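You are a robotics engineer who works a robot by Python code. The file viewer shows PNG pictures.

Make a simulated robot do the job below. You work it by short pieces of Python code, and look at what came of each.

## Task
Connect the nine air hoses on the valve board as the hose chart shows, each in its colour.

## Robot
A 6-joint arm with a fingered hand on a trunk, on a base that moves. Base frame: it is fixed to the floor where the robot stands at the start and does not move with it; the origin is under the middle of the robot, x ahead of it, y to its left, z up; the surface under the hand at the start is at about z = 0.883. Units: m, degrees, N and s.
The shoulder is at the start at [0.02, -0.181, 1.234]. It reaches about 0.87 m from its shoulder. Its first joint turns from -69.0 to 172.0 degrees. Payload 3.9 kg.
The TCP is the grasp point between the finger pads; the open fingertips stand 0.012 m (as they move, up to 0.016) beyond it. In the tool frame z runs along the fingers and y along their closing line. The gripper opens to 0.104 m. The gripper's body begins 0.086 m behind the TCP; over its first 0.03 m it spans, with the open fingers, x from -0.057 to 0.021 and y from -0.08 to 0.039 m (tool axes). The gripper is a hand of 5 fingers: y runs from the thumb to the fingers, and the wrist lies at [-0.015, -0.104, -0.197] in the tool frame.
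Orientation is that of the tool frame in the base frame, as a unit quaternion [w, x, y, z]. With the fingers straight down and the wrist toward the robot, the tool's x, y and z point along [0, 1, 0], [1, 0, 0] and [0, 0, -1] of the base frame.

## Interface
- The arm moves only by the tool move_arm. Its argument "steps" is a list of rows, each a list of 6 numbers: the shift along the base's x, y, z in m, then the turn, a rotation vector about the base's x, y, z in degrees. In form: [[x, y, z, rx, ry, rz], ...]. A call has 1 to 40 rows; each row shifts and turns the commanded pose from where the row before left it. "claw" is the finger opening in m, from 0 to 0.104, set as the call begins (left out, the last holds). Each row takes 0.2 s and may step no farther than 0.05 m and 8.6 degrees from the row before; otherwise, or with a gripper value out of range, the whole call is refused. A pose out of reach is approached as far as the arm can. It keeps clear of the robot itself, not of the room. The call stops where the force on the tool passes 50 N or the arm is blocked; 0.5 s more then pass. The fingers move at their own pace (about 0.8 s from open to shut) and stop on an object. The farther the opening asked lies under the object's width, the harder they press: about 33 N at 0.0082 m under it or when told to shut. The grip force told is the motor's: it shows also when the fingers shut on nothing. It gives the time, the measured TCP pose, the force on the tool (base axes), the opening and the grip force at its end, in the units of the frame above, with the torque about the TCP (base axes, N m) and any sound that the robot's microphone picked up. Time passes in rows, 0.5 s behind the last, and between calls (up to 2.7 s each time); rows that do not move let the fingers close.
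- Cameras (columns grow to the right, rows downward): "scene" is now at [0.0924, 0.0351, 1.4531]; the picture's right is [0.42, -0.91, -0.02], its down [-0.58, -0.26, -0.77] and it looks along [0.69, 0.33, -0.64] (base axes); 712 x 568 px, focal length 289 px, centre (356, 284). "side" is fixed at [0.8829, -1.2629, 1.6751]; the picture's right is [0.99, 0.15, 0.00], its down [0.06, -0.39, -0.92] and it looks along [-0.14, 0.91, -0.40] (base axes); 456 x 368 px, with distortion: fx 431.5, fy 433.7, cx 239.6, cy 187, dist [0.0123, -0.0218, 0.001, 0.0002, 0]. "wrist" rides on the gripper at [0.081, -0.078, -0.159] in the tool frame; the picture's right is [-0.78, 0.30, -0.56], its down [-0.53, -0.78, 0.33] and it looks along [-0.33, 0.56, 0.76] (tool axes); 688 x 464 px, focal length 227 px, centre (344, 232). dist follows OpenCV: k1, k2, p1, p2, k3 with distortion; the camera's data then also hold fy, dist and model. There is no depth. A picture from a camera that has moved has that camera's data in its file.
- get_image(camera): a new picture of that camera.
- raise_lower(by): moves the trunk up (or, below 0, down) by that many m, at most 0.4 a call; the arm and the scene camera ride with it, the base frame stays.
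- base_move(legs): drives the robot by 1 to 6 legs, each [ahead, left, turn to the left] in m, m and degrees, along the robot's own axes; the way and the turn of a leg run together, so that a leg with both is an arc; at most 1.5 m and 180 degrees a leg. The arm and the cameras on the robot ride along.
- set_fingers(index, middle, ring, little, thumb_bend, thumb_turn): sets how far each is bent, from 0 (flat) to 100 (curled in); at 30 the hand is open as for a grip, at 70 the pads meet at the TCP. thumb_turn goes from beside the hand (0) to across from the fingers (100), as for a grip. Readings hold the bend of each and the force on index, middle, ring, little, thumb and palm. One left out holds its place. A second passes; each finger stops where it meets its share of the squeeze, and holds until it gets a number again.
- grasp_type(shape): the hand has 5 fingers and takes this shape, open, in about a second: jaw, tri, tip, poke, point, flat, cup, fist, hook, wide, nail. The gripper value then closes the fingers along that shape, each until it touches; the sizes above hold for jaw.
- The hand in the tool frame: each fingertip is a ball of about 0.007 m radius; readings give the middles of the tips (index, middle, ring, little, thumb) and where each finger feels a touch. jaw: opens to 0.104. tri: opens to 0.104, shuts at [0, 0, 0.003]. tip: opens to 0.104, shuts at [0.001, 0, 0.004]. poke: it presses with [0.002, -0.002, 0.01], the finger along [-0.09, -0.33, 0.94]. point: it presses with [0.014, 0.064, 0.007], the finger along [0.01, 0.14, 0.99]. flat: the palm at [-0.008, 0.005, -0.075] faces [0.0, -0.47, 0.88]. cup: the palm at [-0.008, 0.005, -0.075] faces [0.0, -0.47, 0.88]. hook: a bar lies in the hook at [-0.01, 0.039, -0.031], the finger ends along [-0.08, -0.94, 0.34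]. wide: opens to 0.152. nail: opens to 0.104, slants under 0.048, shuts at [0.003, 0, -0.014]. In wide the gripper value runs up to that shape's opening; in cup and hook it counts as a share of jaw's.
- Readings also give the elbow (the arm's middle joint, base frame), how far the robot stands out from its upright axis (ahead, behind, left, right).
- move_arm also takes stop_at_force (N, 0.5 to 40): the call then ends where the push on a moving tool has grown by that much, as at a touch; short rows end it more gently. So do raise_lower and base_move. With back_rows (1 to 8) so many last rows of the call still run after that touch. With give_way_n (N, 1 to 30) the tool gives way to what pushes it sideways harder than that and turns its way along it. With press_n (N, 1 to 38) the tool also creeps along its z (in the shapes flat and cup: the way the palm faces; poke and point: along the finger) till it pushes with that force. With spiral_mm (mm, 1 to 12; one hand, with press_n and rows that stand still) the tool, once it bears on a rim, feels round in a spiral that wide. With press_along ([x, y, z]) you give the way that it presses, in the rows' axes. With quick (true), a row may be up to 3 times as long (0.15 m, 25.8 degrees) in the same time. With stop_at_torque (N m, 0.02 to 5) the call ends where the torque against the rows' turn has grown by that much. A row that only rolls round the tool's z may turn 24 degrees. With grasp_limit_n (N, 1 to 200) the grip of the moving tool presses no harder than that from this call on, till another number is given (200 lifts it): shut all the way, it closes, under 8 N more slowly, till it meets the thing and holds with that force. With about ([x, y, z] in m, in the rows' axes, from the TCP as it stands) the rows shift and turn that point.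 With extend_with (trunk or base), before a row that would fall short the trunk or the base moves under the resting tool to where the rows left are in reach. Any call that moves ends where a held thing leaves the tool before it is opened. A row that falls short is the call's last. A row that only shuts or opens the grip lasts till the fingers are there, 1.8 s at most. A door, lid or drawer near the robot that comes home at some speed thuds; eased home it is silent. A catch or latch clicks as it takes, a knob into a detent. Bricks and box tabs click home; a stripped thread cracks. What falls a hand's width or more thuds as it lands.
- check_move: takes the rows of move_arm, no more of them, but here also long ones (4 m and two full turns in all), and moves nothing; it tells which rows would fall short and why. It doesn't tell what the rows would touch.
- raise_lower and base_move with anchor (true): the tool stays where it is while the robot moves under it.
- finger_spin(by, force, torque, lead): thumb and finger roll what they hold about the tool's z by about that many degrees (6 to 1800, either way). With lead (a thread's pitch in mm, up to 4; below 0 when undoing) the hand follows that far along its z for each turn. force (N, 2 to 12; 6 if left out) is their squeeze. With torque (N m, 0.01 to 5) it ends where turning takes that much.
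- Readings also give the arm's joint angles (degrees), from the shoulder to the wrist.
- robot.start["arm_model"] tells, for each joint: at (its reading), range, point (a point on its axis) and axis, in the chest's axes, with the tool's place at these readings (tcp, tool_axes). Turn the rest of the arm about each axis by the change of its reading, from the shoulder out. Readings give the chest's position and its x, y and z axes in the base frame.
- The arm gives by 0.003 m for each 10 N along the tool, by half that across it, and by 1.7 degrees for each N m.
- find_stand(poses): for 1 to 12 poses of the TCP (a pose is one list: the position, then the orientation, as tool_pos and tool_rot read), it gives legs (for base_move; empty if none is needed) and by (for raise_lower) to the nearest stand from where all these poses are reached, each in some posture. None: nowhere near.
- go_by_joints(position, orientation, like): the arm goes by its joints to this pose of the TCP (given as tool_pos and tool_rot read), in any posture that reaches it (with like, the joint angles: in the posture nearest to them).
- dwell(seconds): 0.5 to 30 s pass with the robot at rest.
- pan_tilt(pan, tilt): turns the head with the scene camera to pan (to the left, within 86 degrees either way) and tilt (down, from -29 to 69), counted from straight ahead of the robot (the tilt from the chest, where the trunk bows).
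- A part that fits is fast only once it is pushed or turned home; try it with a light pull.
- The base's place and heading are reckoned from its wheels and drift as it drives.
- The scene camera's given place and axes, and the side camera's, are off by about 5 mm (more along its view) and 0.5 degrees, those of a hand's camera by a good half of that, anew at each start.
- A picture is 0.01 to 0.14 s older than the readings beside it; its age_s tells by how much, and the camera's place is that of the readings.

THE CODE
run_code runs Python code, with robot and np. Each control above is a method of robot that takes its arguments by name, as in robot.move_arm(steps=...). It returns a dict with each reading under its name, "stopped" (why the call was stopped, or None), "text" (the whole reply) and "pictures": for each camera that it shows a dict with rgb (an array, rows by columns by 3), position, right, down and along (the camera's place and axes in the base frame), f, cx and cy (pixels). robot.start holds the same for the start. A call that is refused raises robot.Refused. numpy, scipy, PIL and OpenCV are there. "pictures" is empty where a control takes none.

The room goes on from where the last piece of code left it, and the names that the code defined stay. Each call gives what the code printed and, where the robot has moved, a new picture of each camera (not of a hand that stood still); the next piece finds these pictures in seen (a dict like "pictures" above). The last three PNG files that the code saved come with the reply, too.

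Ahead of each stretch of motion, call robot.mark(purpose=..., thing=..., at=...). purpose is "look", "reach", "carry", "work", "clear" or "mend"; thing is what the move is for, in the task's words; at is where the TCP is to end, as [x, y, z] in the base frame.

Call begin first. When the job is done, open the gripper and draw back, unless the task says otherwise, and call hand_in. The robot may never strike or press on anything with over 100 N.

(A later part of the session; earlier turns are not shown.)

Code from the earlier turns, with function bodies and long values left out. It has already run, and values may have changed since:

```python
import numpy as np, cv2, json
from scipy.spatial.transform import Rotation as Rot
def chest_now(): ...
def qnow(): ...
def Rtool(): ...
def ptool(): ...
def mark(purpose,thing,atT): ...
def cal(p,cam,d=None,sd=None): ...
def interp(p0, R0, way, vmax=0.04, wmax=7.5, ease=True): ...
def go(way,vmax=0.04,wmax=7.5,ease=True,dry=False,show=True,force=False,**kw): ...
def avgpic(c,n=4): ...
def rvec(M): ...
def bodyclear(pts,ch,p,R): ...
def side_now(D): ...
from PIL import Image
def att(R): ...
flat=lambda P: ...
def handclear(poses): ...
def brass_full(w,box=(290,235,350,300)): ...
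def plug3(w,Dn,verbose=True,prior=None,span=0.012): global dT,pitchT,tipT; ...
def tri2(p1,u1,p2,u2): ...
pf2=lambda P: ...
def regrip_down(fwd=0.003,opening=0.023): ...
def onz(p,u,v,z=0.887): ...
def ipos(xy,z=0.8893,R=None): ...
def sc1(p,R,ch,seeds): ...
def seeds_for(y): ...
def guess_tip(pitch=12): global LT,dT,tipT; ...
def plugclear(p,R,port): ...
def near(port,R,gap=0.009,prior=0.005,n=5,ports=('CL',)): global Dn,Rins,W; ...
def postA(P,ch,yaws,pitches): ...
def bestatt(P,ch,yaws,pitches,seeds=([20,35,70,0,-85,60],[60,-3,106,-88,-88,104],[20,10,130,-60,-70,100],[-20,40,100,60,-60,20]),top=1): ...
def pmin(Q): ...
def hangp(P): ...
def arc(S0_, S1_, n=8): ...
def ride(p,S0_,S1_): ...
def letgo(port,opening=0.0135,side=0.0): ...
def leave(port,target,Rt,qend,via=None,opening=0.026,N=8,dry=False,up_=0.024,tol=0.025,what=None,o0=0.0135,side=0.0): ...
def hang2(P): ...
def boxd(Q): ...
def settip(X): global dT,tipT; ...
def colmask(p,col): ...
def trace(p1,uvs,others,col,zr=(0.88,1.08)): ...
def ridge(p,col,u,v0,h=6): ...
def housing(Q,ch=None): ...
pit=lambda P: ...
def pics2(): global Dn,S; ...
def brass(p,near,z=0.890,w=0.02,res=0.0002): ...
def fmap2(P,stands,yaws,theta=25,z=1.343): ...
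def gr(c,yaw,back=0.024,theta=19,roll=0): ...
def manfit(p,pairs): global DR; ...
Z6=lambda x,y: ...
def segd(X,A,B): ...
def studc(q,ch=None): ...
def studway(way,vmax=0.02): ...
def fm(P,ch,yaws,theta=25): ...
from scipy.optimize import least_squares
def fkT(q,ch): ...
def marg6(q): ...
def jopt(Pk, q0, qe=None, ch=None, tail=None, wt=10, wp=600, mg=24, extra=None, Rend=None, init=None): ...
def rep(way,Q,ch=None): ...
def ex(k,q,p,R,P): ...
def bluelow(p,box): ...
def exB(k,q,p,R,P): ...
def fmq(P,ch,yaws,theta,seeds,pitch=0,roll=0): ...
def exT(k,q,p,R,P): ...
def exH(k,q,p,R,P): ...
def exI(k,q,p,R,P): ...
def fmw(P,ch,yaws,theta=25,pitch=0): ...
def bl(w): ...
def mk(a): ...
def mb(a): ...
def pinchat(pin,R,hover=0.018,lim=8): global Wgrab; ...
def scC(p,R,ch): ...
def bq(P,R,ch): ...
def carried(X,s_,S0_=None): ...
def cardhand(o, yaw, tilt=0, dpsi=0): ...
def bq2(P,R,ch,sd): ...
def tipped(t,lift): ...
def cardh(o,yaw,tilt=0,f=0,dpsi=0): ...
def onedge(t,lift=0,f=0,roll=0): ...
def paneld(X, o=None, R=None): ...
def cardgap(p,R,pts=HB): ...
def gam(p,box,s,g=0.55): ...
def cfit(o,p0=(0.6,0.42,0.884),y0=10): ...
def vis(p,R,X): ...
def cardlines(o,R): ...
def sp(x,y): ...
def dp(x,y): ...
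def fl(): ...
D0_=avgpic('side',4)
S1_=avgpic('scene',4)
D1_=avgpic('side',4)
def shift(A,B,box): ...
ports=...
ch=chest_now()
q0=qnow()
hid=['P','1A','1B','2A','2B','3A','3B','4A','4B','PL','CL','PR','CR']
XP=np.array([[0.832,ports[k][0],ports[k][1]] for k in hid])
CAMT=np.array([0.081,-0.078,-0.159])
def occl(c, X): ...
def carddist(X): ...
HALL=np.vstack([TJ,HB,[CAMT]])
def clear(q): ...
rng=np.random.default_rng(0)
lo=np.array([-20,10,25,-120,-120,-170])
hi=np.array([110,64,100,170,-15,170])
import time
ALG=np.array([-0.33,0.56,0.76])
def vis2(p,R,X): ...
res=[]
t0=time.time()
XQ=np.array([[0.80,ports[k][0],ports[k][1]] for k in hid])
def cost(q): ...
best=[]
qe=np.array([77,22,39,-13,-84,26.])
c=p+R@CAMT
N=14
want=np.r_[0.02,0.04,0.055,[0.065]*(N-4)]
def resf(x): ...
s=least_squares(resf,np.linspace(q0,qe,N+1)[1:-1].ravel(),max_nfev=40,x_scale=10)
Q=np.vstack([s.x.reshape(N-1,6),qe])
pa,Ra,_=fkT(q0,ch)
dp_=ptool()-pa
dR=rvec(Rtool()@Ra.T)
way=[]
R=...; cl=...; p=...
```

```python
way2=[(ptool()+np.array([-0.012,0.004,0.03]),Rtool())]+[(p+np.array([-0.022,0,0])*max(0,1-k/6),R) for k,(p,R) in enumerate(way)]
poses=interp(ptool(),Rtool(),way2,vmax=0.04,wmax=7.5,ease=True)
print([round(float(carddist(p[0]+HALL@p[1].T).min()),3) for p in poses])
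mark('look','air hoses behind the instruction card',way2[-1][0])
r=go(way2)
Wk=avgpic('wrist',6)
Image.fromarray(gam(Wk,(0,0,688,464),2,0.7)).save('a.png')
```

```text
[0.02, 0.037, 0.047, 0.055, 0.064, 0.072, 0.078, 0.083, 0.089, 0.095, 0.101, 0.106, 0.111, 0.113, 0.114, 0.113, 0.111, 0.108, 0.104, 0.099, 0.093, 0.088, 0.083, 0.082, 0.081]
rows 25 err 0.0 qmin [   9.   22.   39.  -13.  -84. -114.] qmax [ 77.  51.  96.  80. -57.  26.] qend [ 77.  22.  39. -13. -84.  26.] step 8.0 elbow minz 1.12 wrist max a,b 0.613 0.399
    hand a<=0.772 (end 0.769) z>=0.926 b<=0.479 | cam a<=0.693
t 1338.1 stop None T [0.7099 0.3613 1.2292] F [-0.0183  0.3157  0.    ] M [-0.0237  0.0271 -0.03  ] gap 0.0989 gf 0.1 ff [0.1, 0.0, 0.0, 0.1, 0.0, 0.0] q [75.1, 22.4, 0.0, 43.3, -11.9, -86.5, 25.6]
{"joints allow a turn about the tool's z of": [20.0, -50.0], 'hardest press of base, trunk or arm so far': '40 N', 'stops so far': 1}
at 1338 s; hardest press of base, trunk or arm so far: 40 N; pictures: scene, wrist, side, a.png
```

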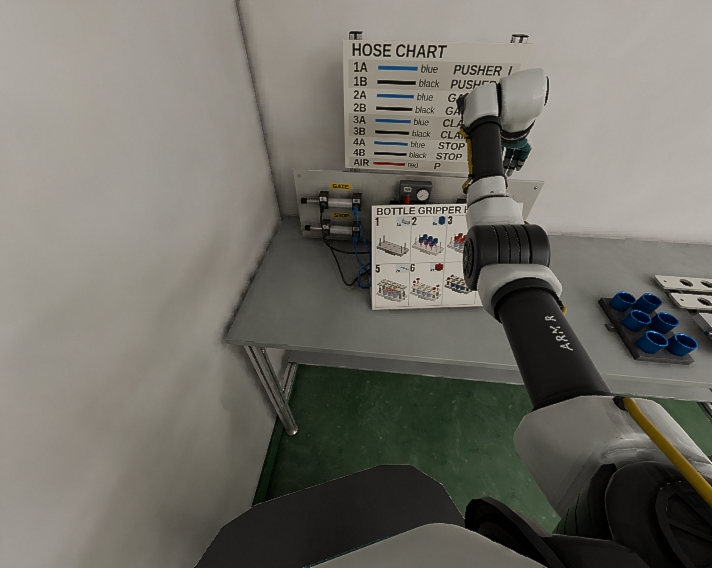

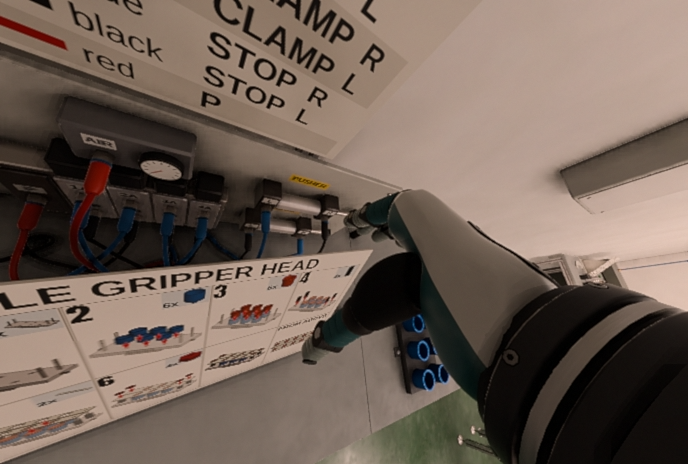

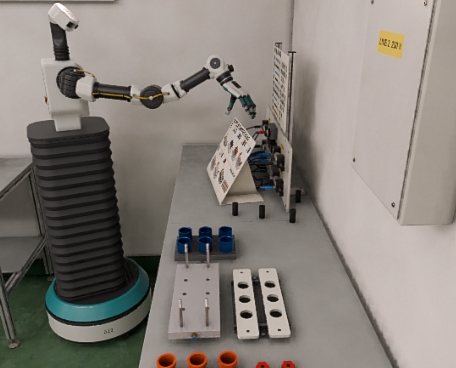

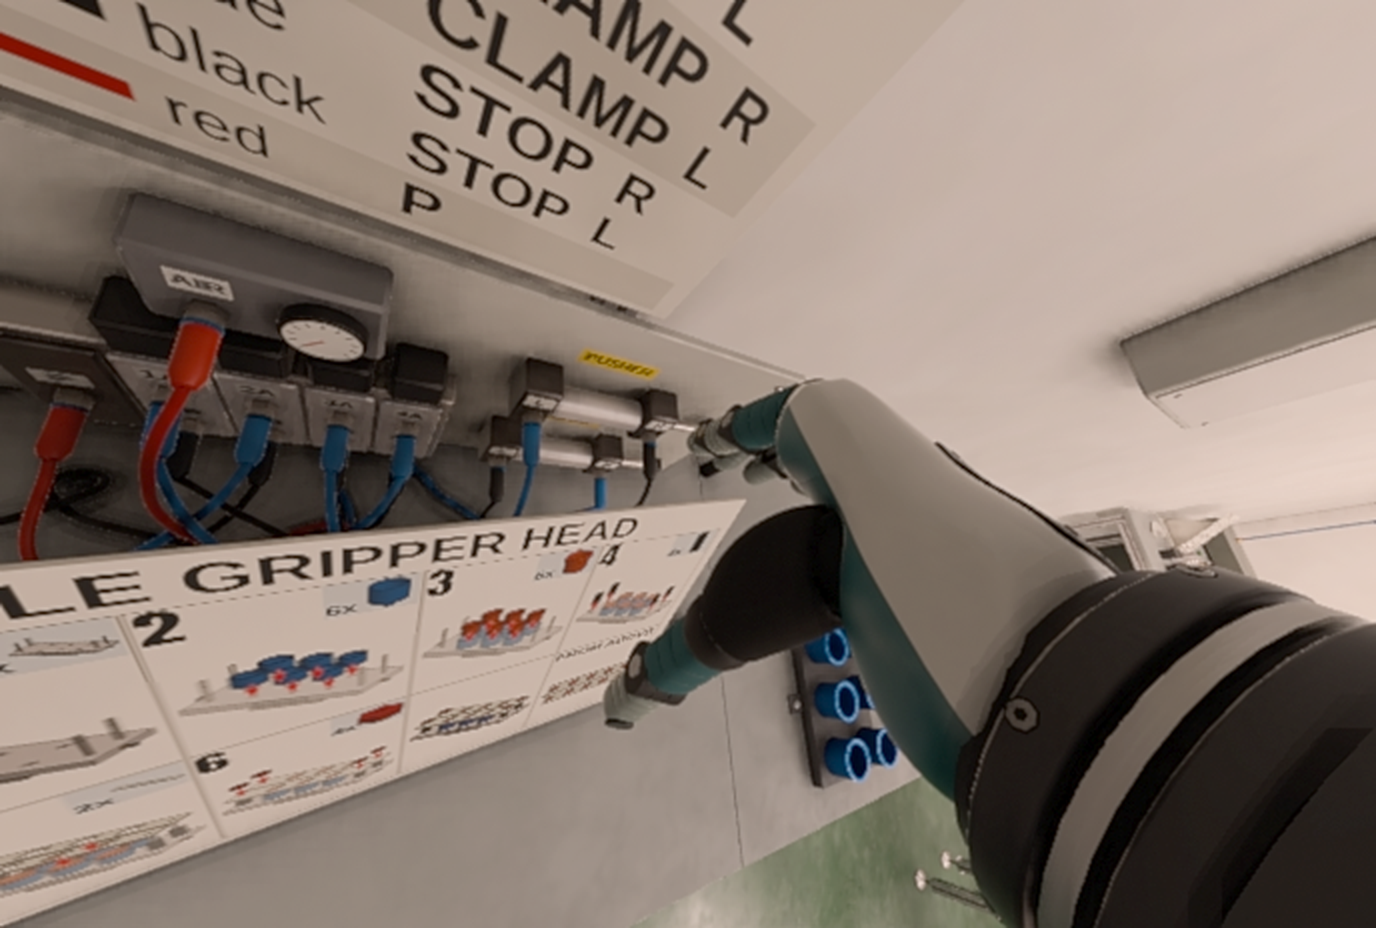

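```python
Wk=avgpic('wrist',16)
Image.fromarray(gam(Wk,(0,140,230,290),7,0.5)).save('a.png')
Image.fromarray(gam(Wk,(190,165,360,275),9,0.5)).save('b.png')
S=cal(avgpic('scene',8),'scene');Dn=side_now(avgpic('side',8))
Image.fromarray(gam(S,(290,160,450,320),9,0.6)).save('c.png')
print('side card',shift(D1_,avgpic('side',4),(225,140,262,202)),'scene',shift(S1_,avgpic('scene',4),(374,207,430,280)),shift(S1_,avgpic('scene',4),(350,45,430,165)))
```

```text
side card (array([-0.02, -0.05], dtype=float32), 0.997) scene (array([0.48, 0.13], dtype=float32), 0.892) (array([ 0.55, -0.32], dtype=float32), 0.953)
at 1338 s; hardest press of base, trunk or arm so far: 40 N; pictures: a.png, b.png, c.png
```

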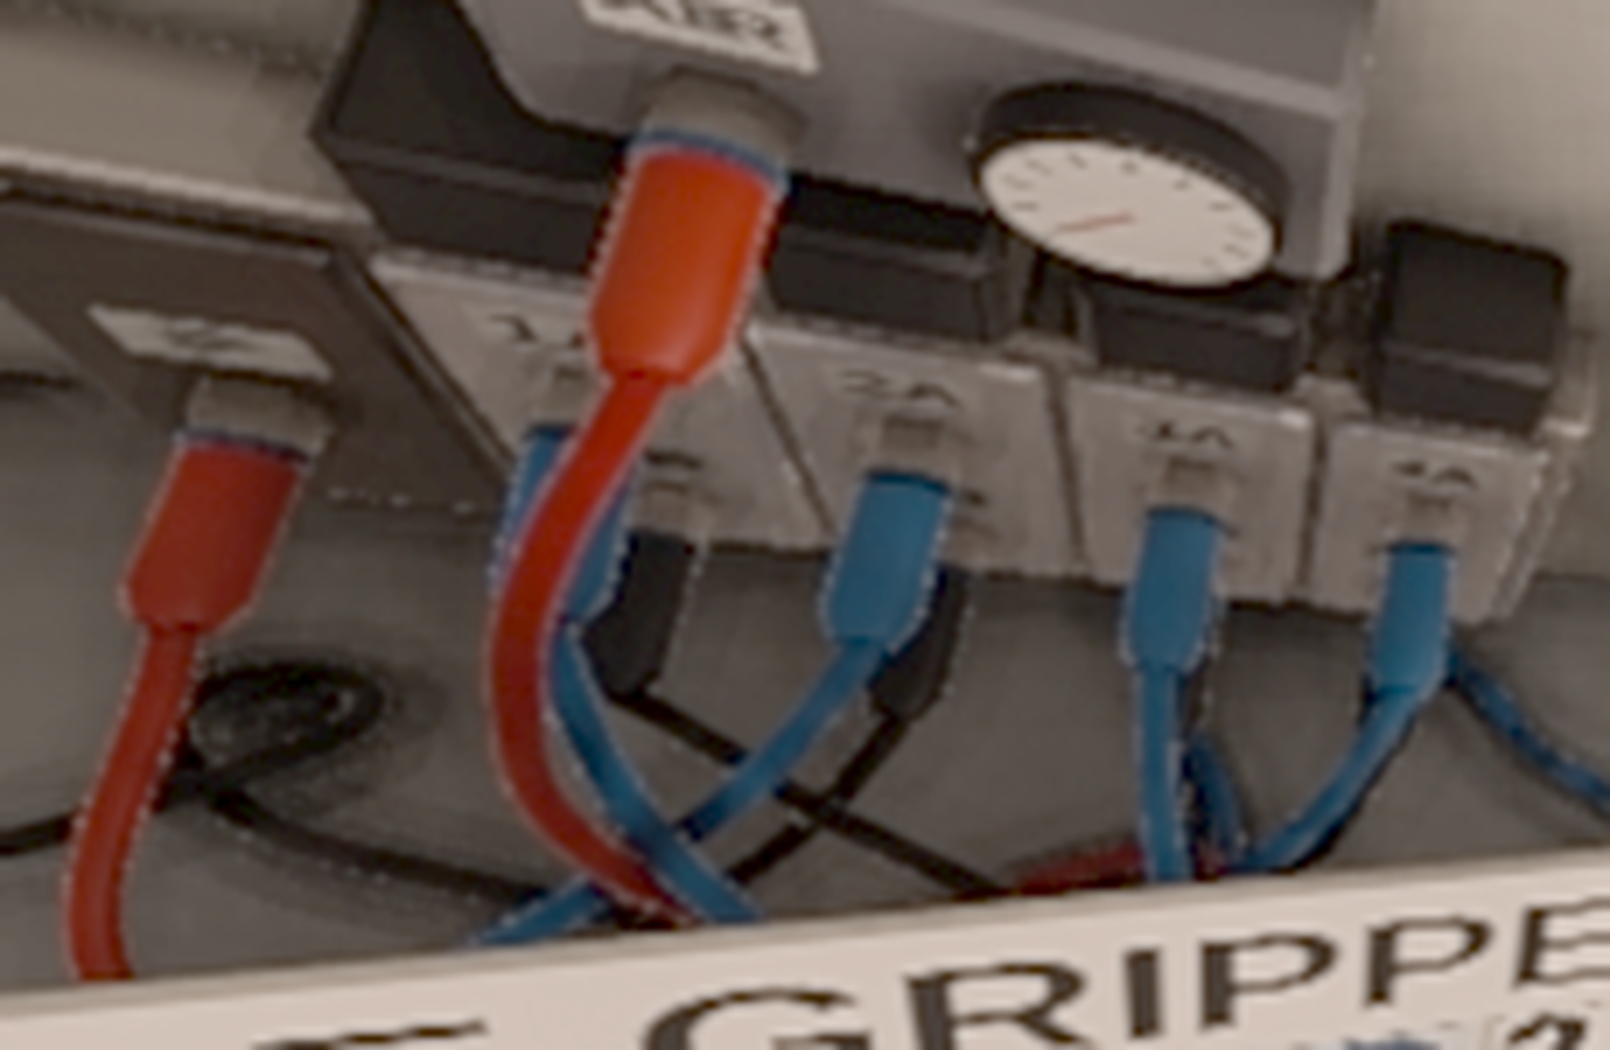

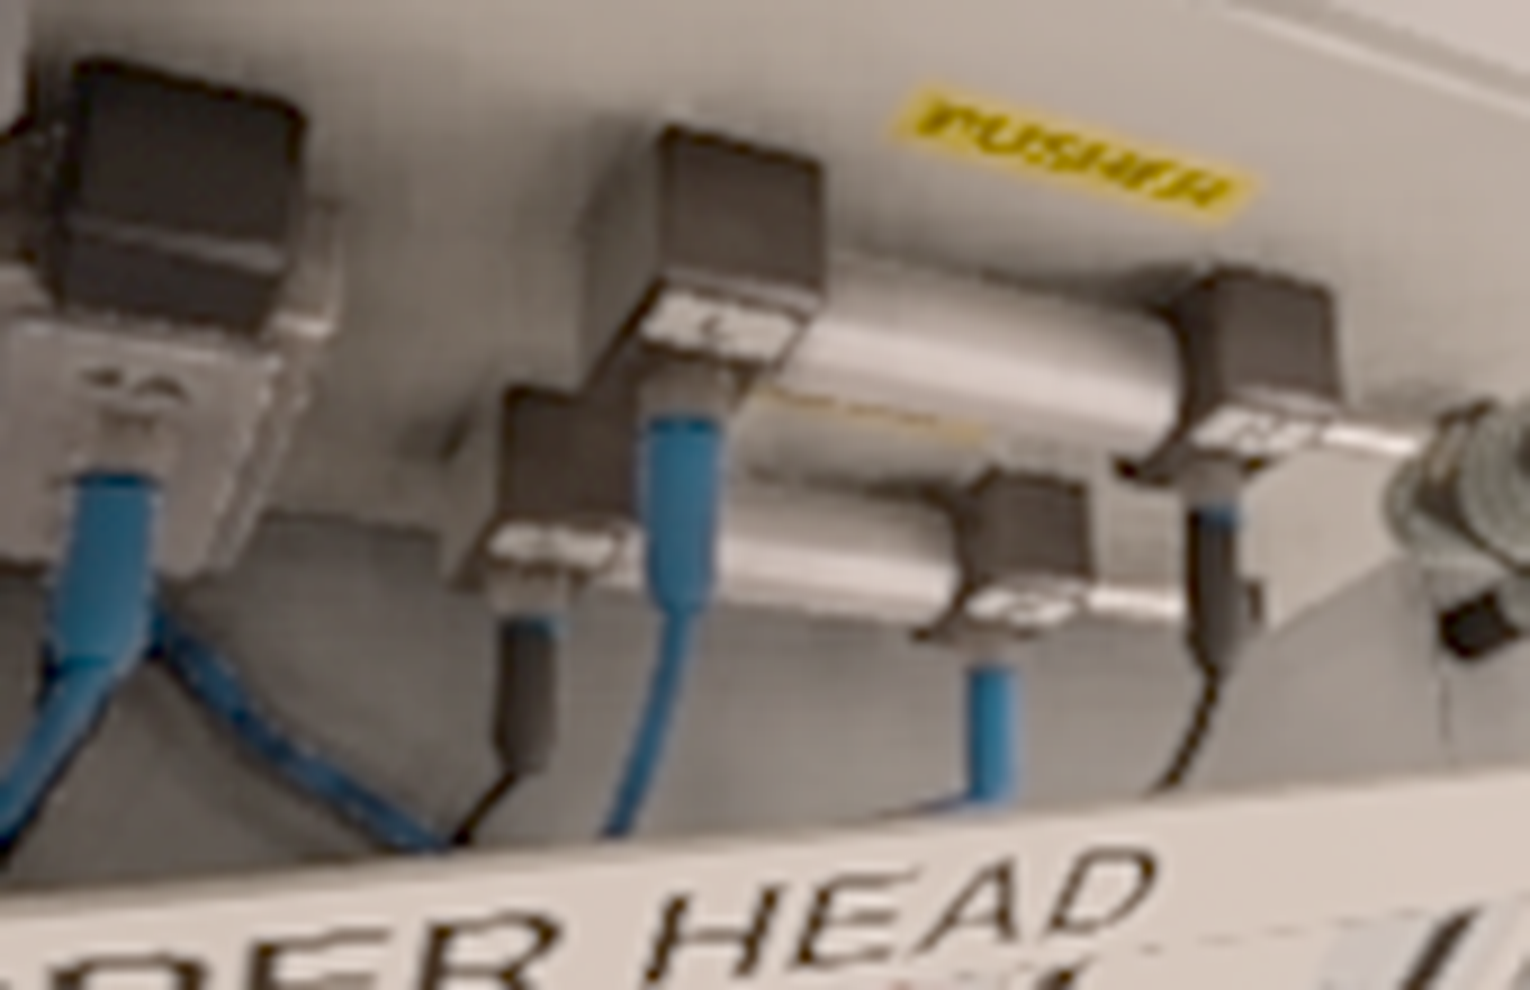

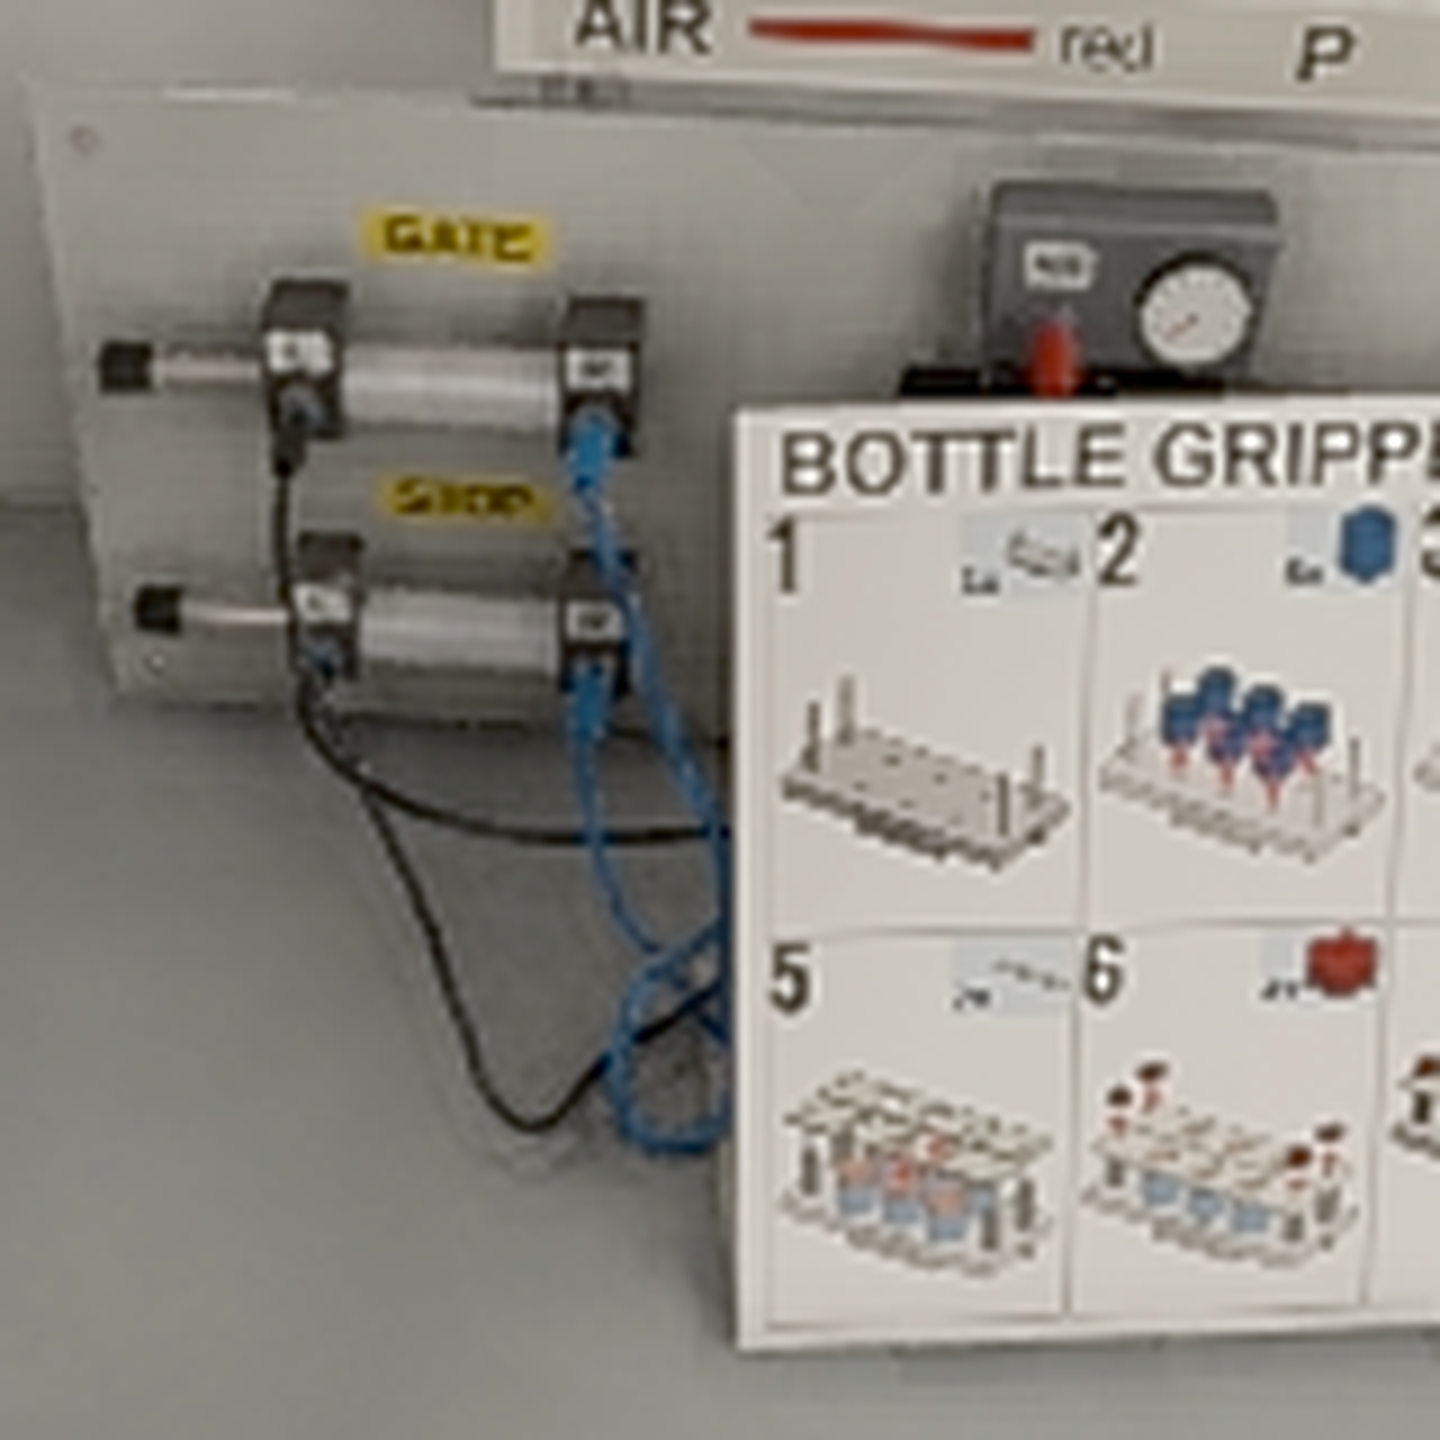

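```python
tg=np.array([0.53,0.33,1.24])
wy=[(tg,Rtool())]
poses=interp(ptool(),Rtool(),wy,vmax=0.04,wmax=7.5,ease=True)
print([round(float(carddist(p[0]+HALL@p[1].T).min()),3) for p in poses])
if go(wy,dry=True):
    mark('clear','air hoses',tg)
    r=go(wy)
    Dn=avgpic('side',8);D00=robot.start['pictures']['side']
    Image.fromarray(np.hstack([gam(D00,(150,100,340,368),4,0.8),gam(Dn,(150,100,340,368),4,0.8)])).save('a.png')
    print('card since release',shift(D0_,Dn,(225,140,262,202)))
    S=cal(avgpic('scene',4),'scene')
```

```text
[0.079, 0.085, 0.102, 0.127, 0.155, 0.181, 0.189]
rows 7 err 0.151 qmin [  42.   23.   48.  -11. -115.   25.] qmax [ 73.  43. 107.  16. -89.  39.] qend [  42.   43.  107.   16. -115.   39.] step 14.0 elbow minz 1.18 wrist max a,b 0.602 0.398
    hand a<=0.758 (end 0.588) z>=1.238 b<=0.410 | cam a<=0.681
would fall short: row 6, 7 (row 6: joint 5 at its end (1 is at the shoulder); short by 0.031 m and 0.0 degrees; another posture of the arm reaches the last pose; with extend_with the robot looks for a place from which the rows are in reach)
fingertips at the last pose, as now bent (base frame): [[0.487, 0.461, 1.239], [0.486, 0.443, 1.238], [0.482, 0.428, 1.243], [0.475, 0.413, 1.262], [0.373, 0.481, 1.241]]
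at 1338 s; hardest press of base, trunk or arm so far: 40 N; pictures: scene, wrist, side
```

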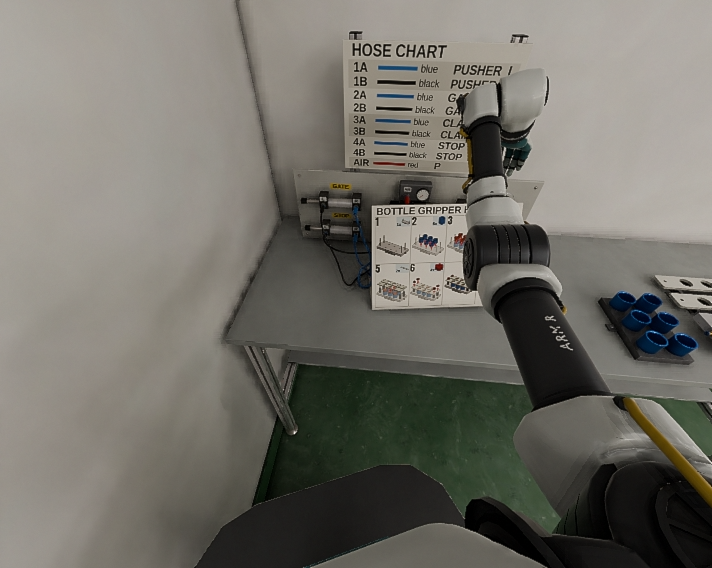

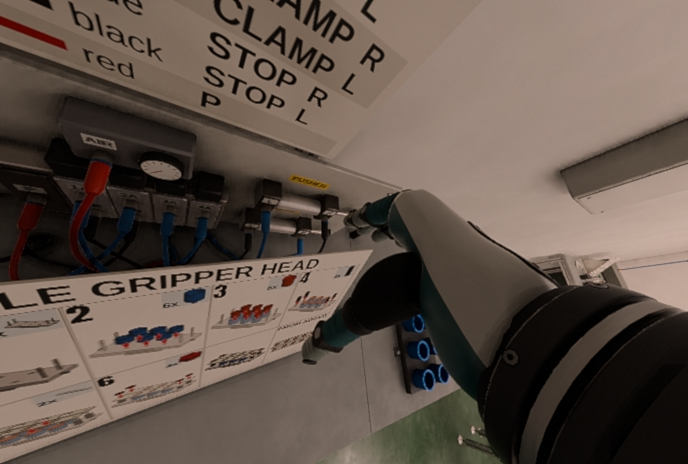

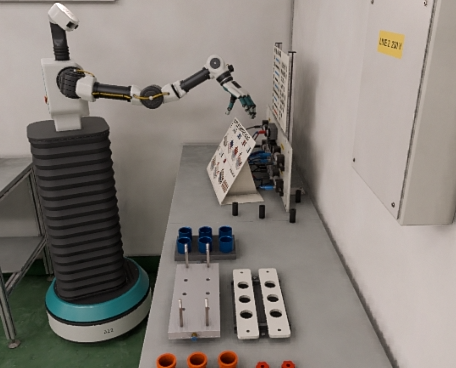

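```python
ch=chest_now();q0=qnow()
Pk=[ptool()+(np.array([0.52,0.33,1.24])-ptool())*s+np.array([0,0,0.02])*np.sin(np.pi*s) for s in np.linspace(0,1,7)[1:]]
way,Q=jopt(Pk,q0,qe=[30,42,110,5,-88,26],mg=22)
for q in Q:
    cl,p,R,P,H=clear(q);print(q.round(),p.round(3),round(cl,3),round(bodyclear(P,ch,p,R),3))
okk=go(way,dry=True) and min(clear(q)[0] for q in Q)>0.05
if okk:
    mark('clear','air hoses',way[-1][0])
    r=go(way)
    Dn=avgpic('side',8);D00=robot.start['pictures']['side']
    Image.fromarray(np.hstack([gam(D00,(150,100,340,368),4,0.8),gam(Dn,(150,100,340,368),4,0.8)])).save('a.png')
    print('card since release',shift(D0_,Dn,(225,140,262,202)))
```

```text
[ 68.  19.  55. -25. -91.  21.] [0.678 0.356 1.241] 0.082 0.234
[ 61.  17.  65. -38. -93.  17.] [0.647 0.351 1.25 ] 0.107 0.205
[ 54.  15.  74. -48. -93.  14.] [0.615 0.346 1.255] 0.132 0.18
[ 48.  14.  81. -56. -93.  12.] [0.583 0.34  1.254] 0.155 0.161
[ 42.  14.  86. -63. -93.   9.] [0.552 0.335 1.248] 0.177 0.144
[ 36.  13.  91. -69. -93.   8.] [0.52 0.33 1.24] 0.194 0.128
rows 10 err 0.0 qmin [ 36.  13.  44. -69. -93.   8.] qmax [ 74.  22.  91. -14. -87.  25.] qend [ 36.  13.  91. -69. -93.   8.] step 7.0 elbow minz 1.099 wrist max a,b 0.607 0.532
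    hand a<=0.763 (end 0.578) z>=1.224 b<=0.436 | cam a<=0.687
rows 10 err 0.0 qmin [ 36.  13.  44. -69. -93.   8.] qmax [ 74.  22.  91. -14. -87.  25.] qend [ 36.  13.  91. -69. -93.   8.] step 7.0 elbow minz 1.099 wrist max a,b 0.607 0.532
    hand a<=0.763 (end 0.578) z>=1.224 b<=0.436 | cam a<=0.687
t 1340.6 stop None T [0.5194 0.3272 1.2433] F [-0.0183  0.3157 -1.    ] M [-0.0052 -0.0193 -0.02  ] gap 0.0989 gf 0.0 ff [0.0, 0.0, 0.0, 0.0, 0.0, 0.0] q [36.1, 13.5, 0.0, 91.6, -69.0, -93.3, 6.7]
{"joints allow a turn about the tool's z of": [70.0, -60.0], 'hardest press of base, trunk or arm so far': '40 N', 'stops so far': 1}
card since release (array([-0.02, -0.04], dtype=float32), 0.997)
at 1341 s; hardest press of base, trunk or arm so far: 40 N; pictures: scene, wrist, side, a.png
```

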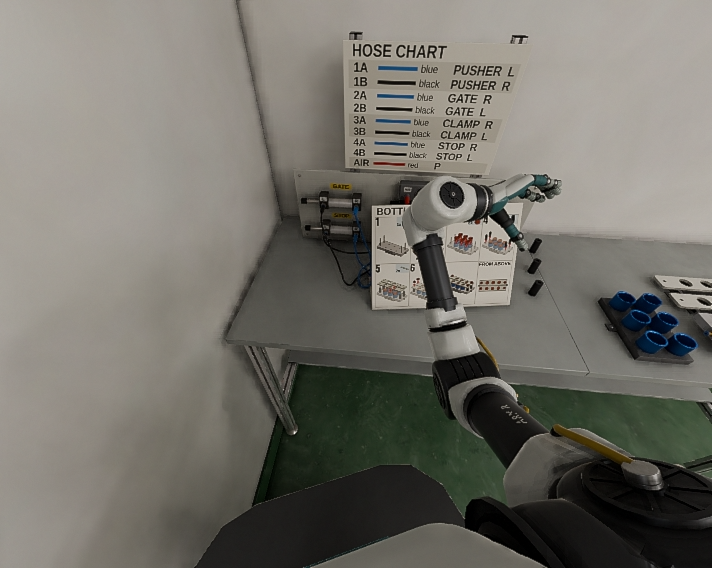

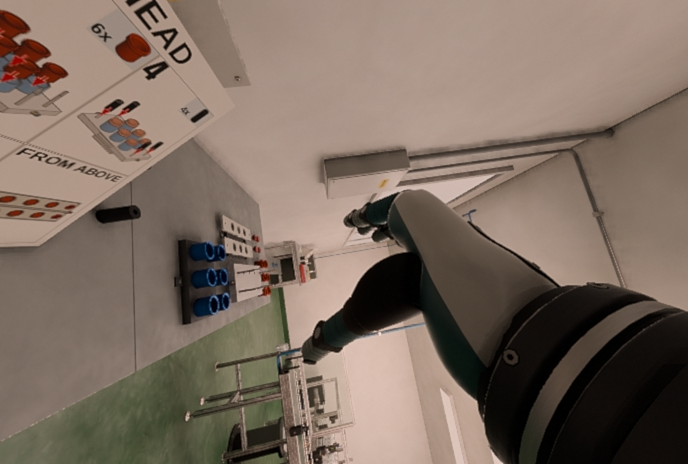

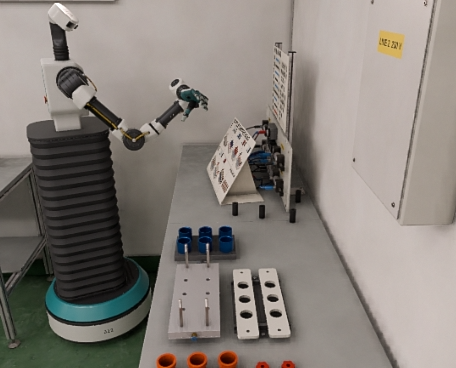

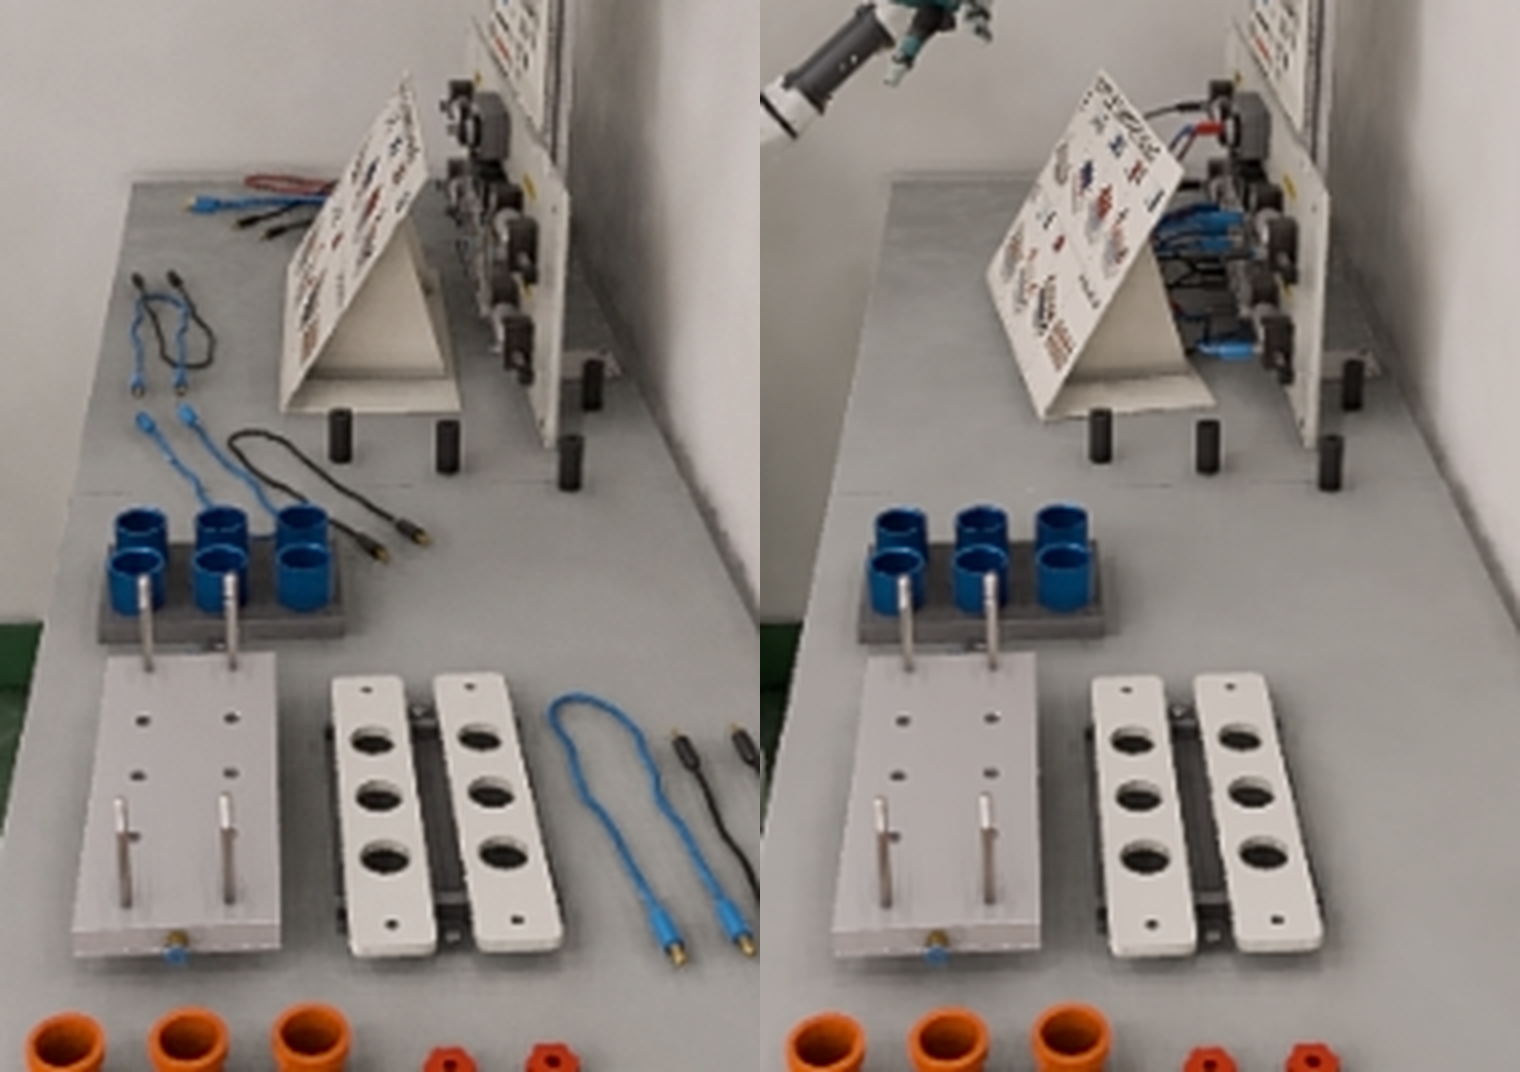

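Request:
hand_in()

```text
Handed in.
```

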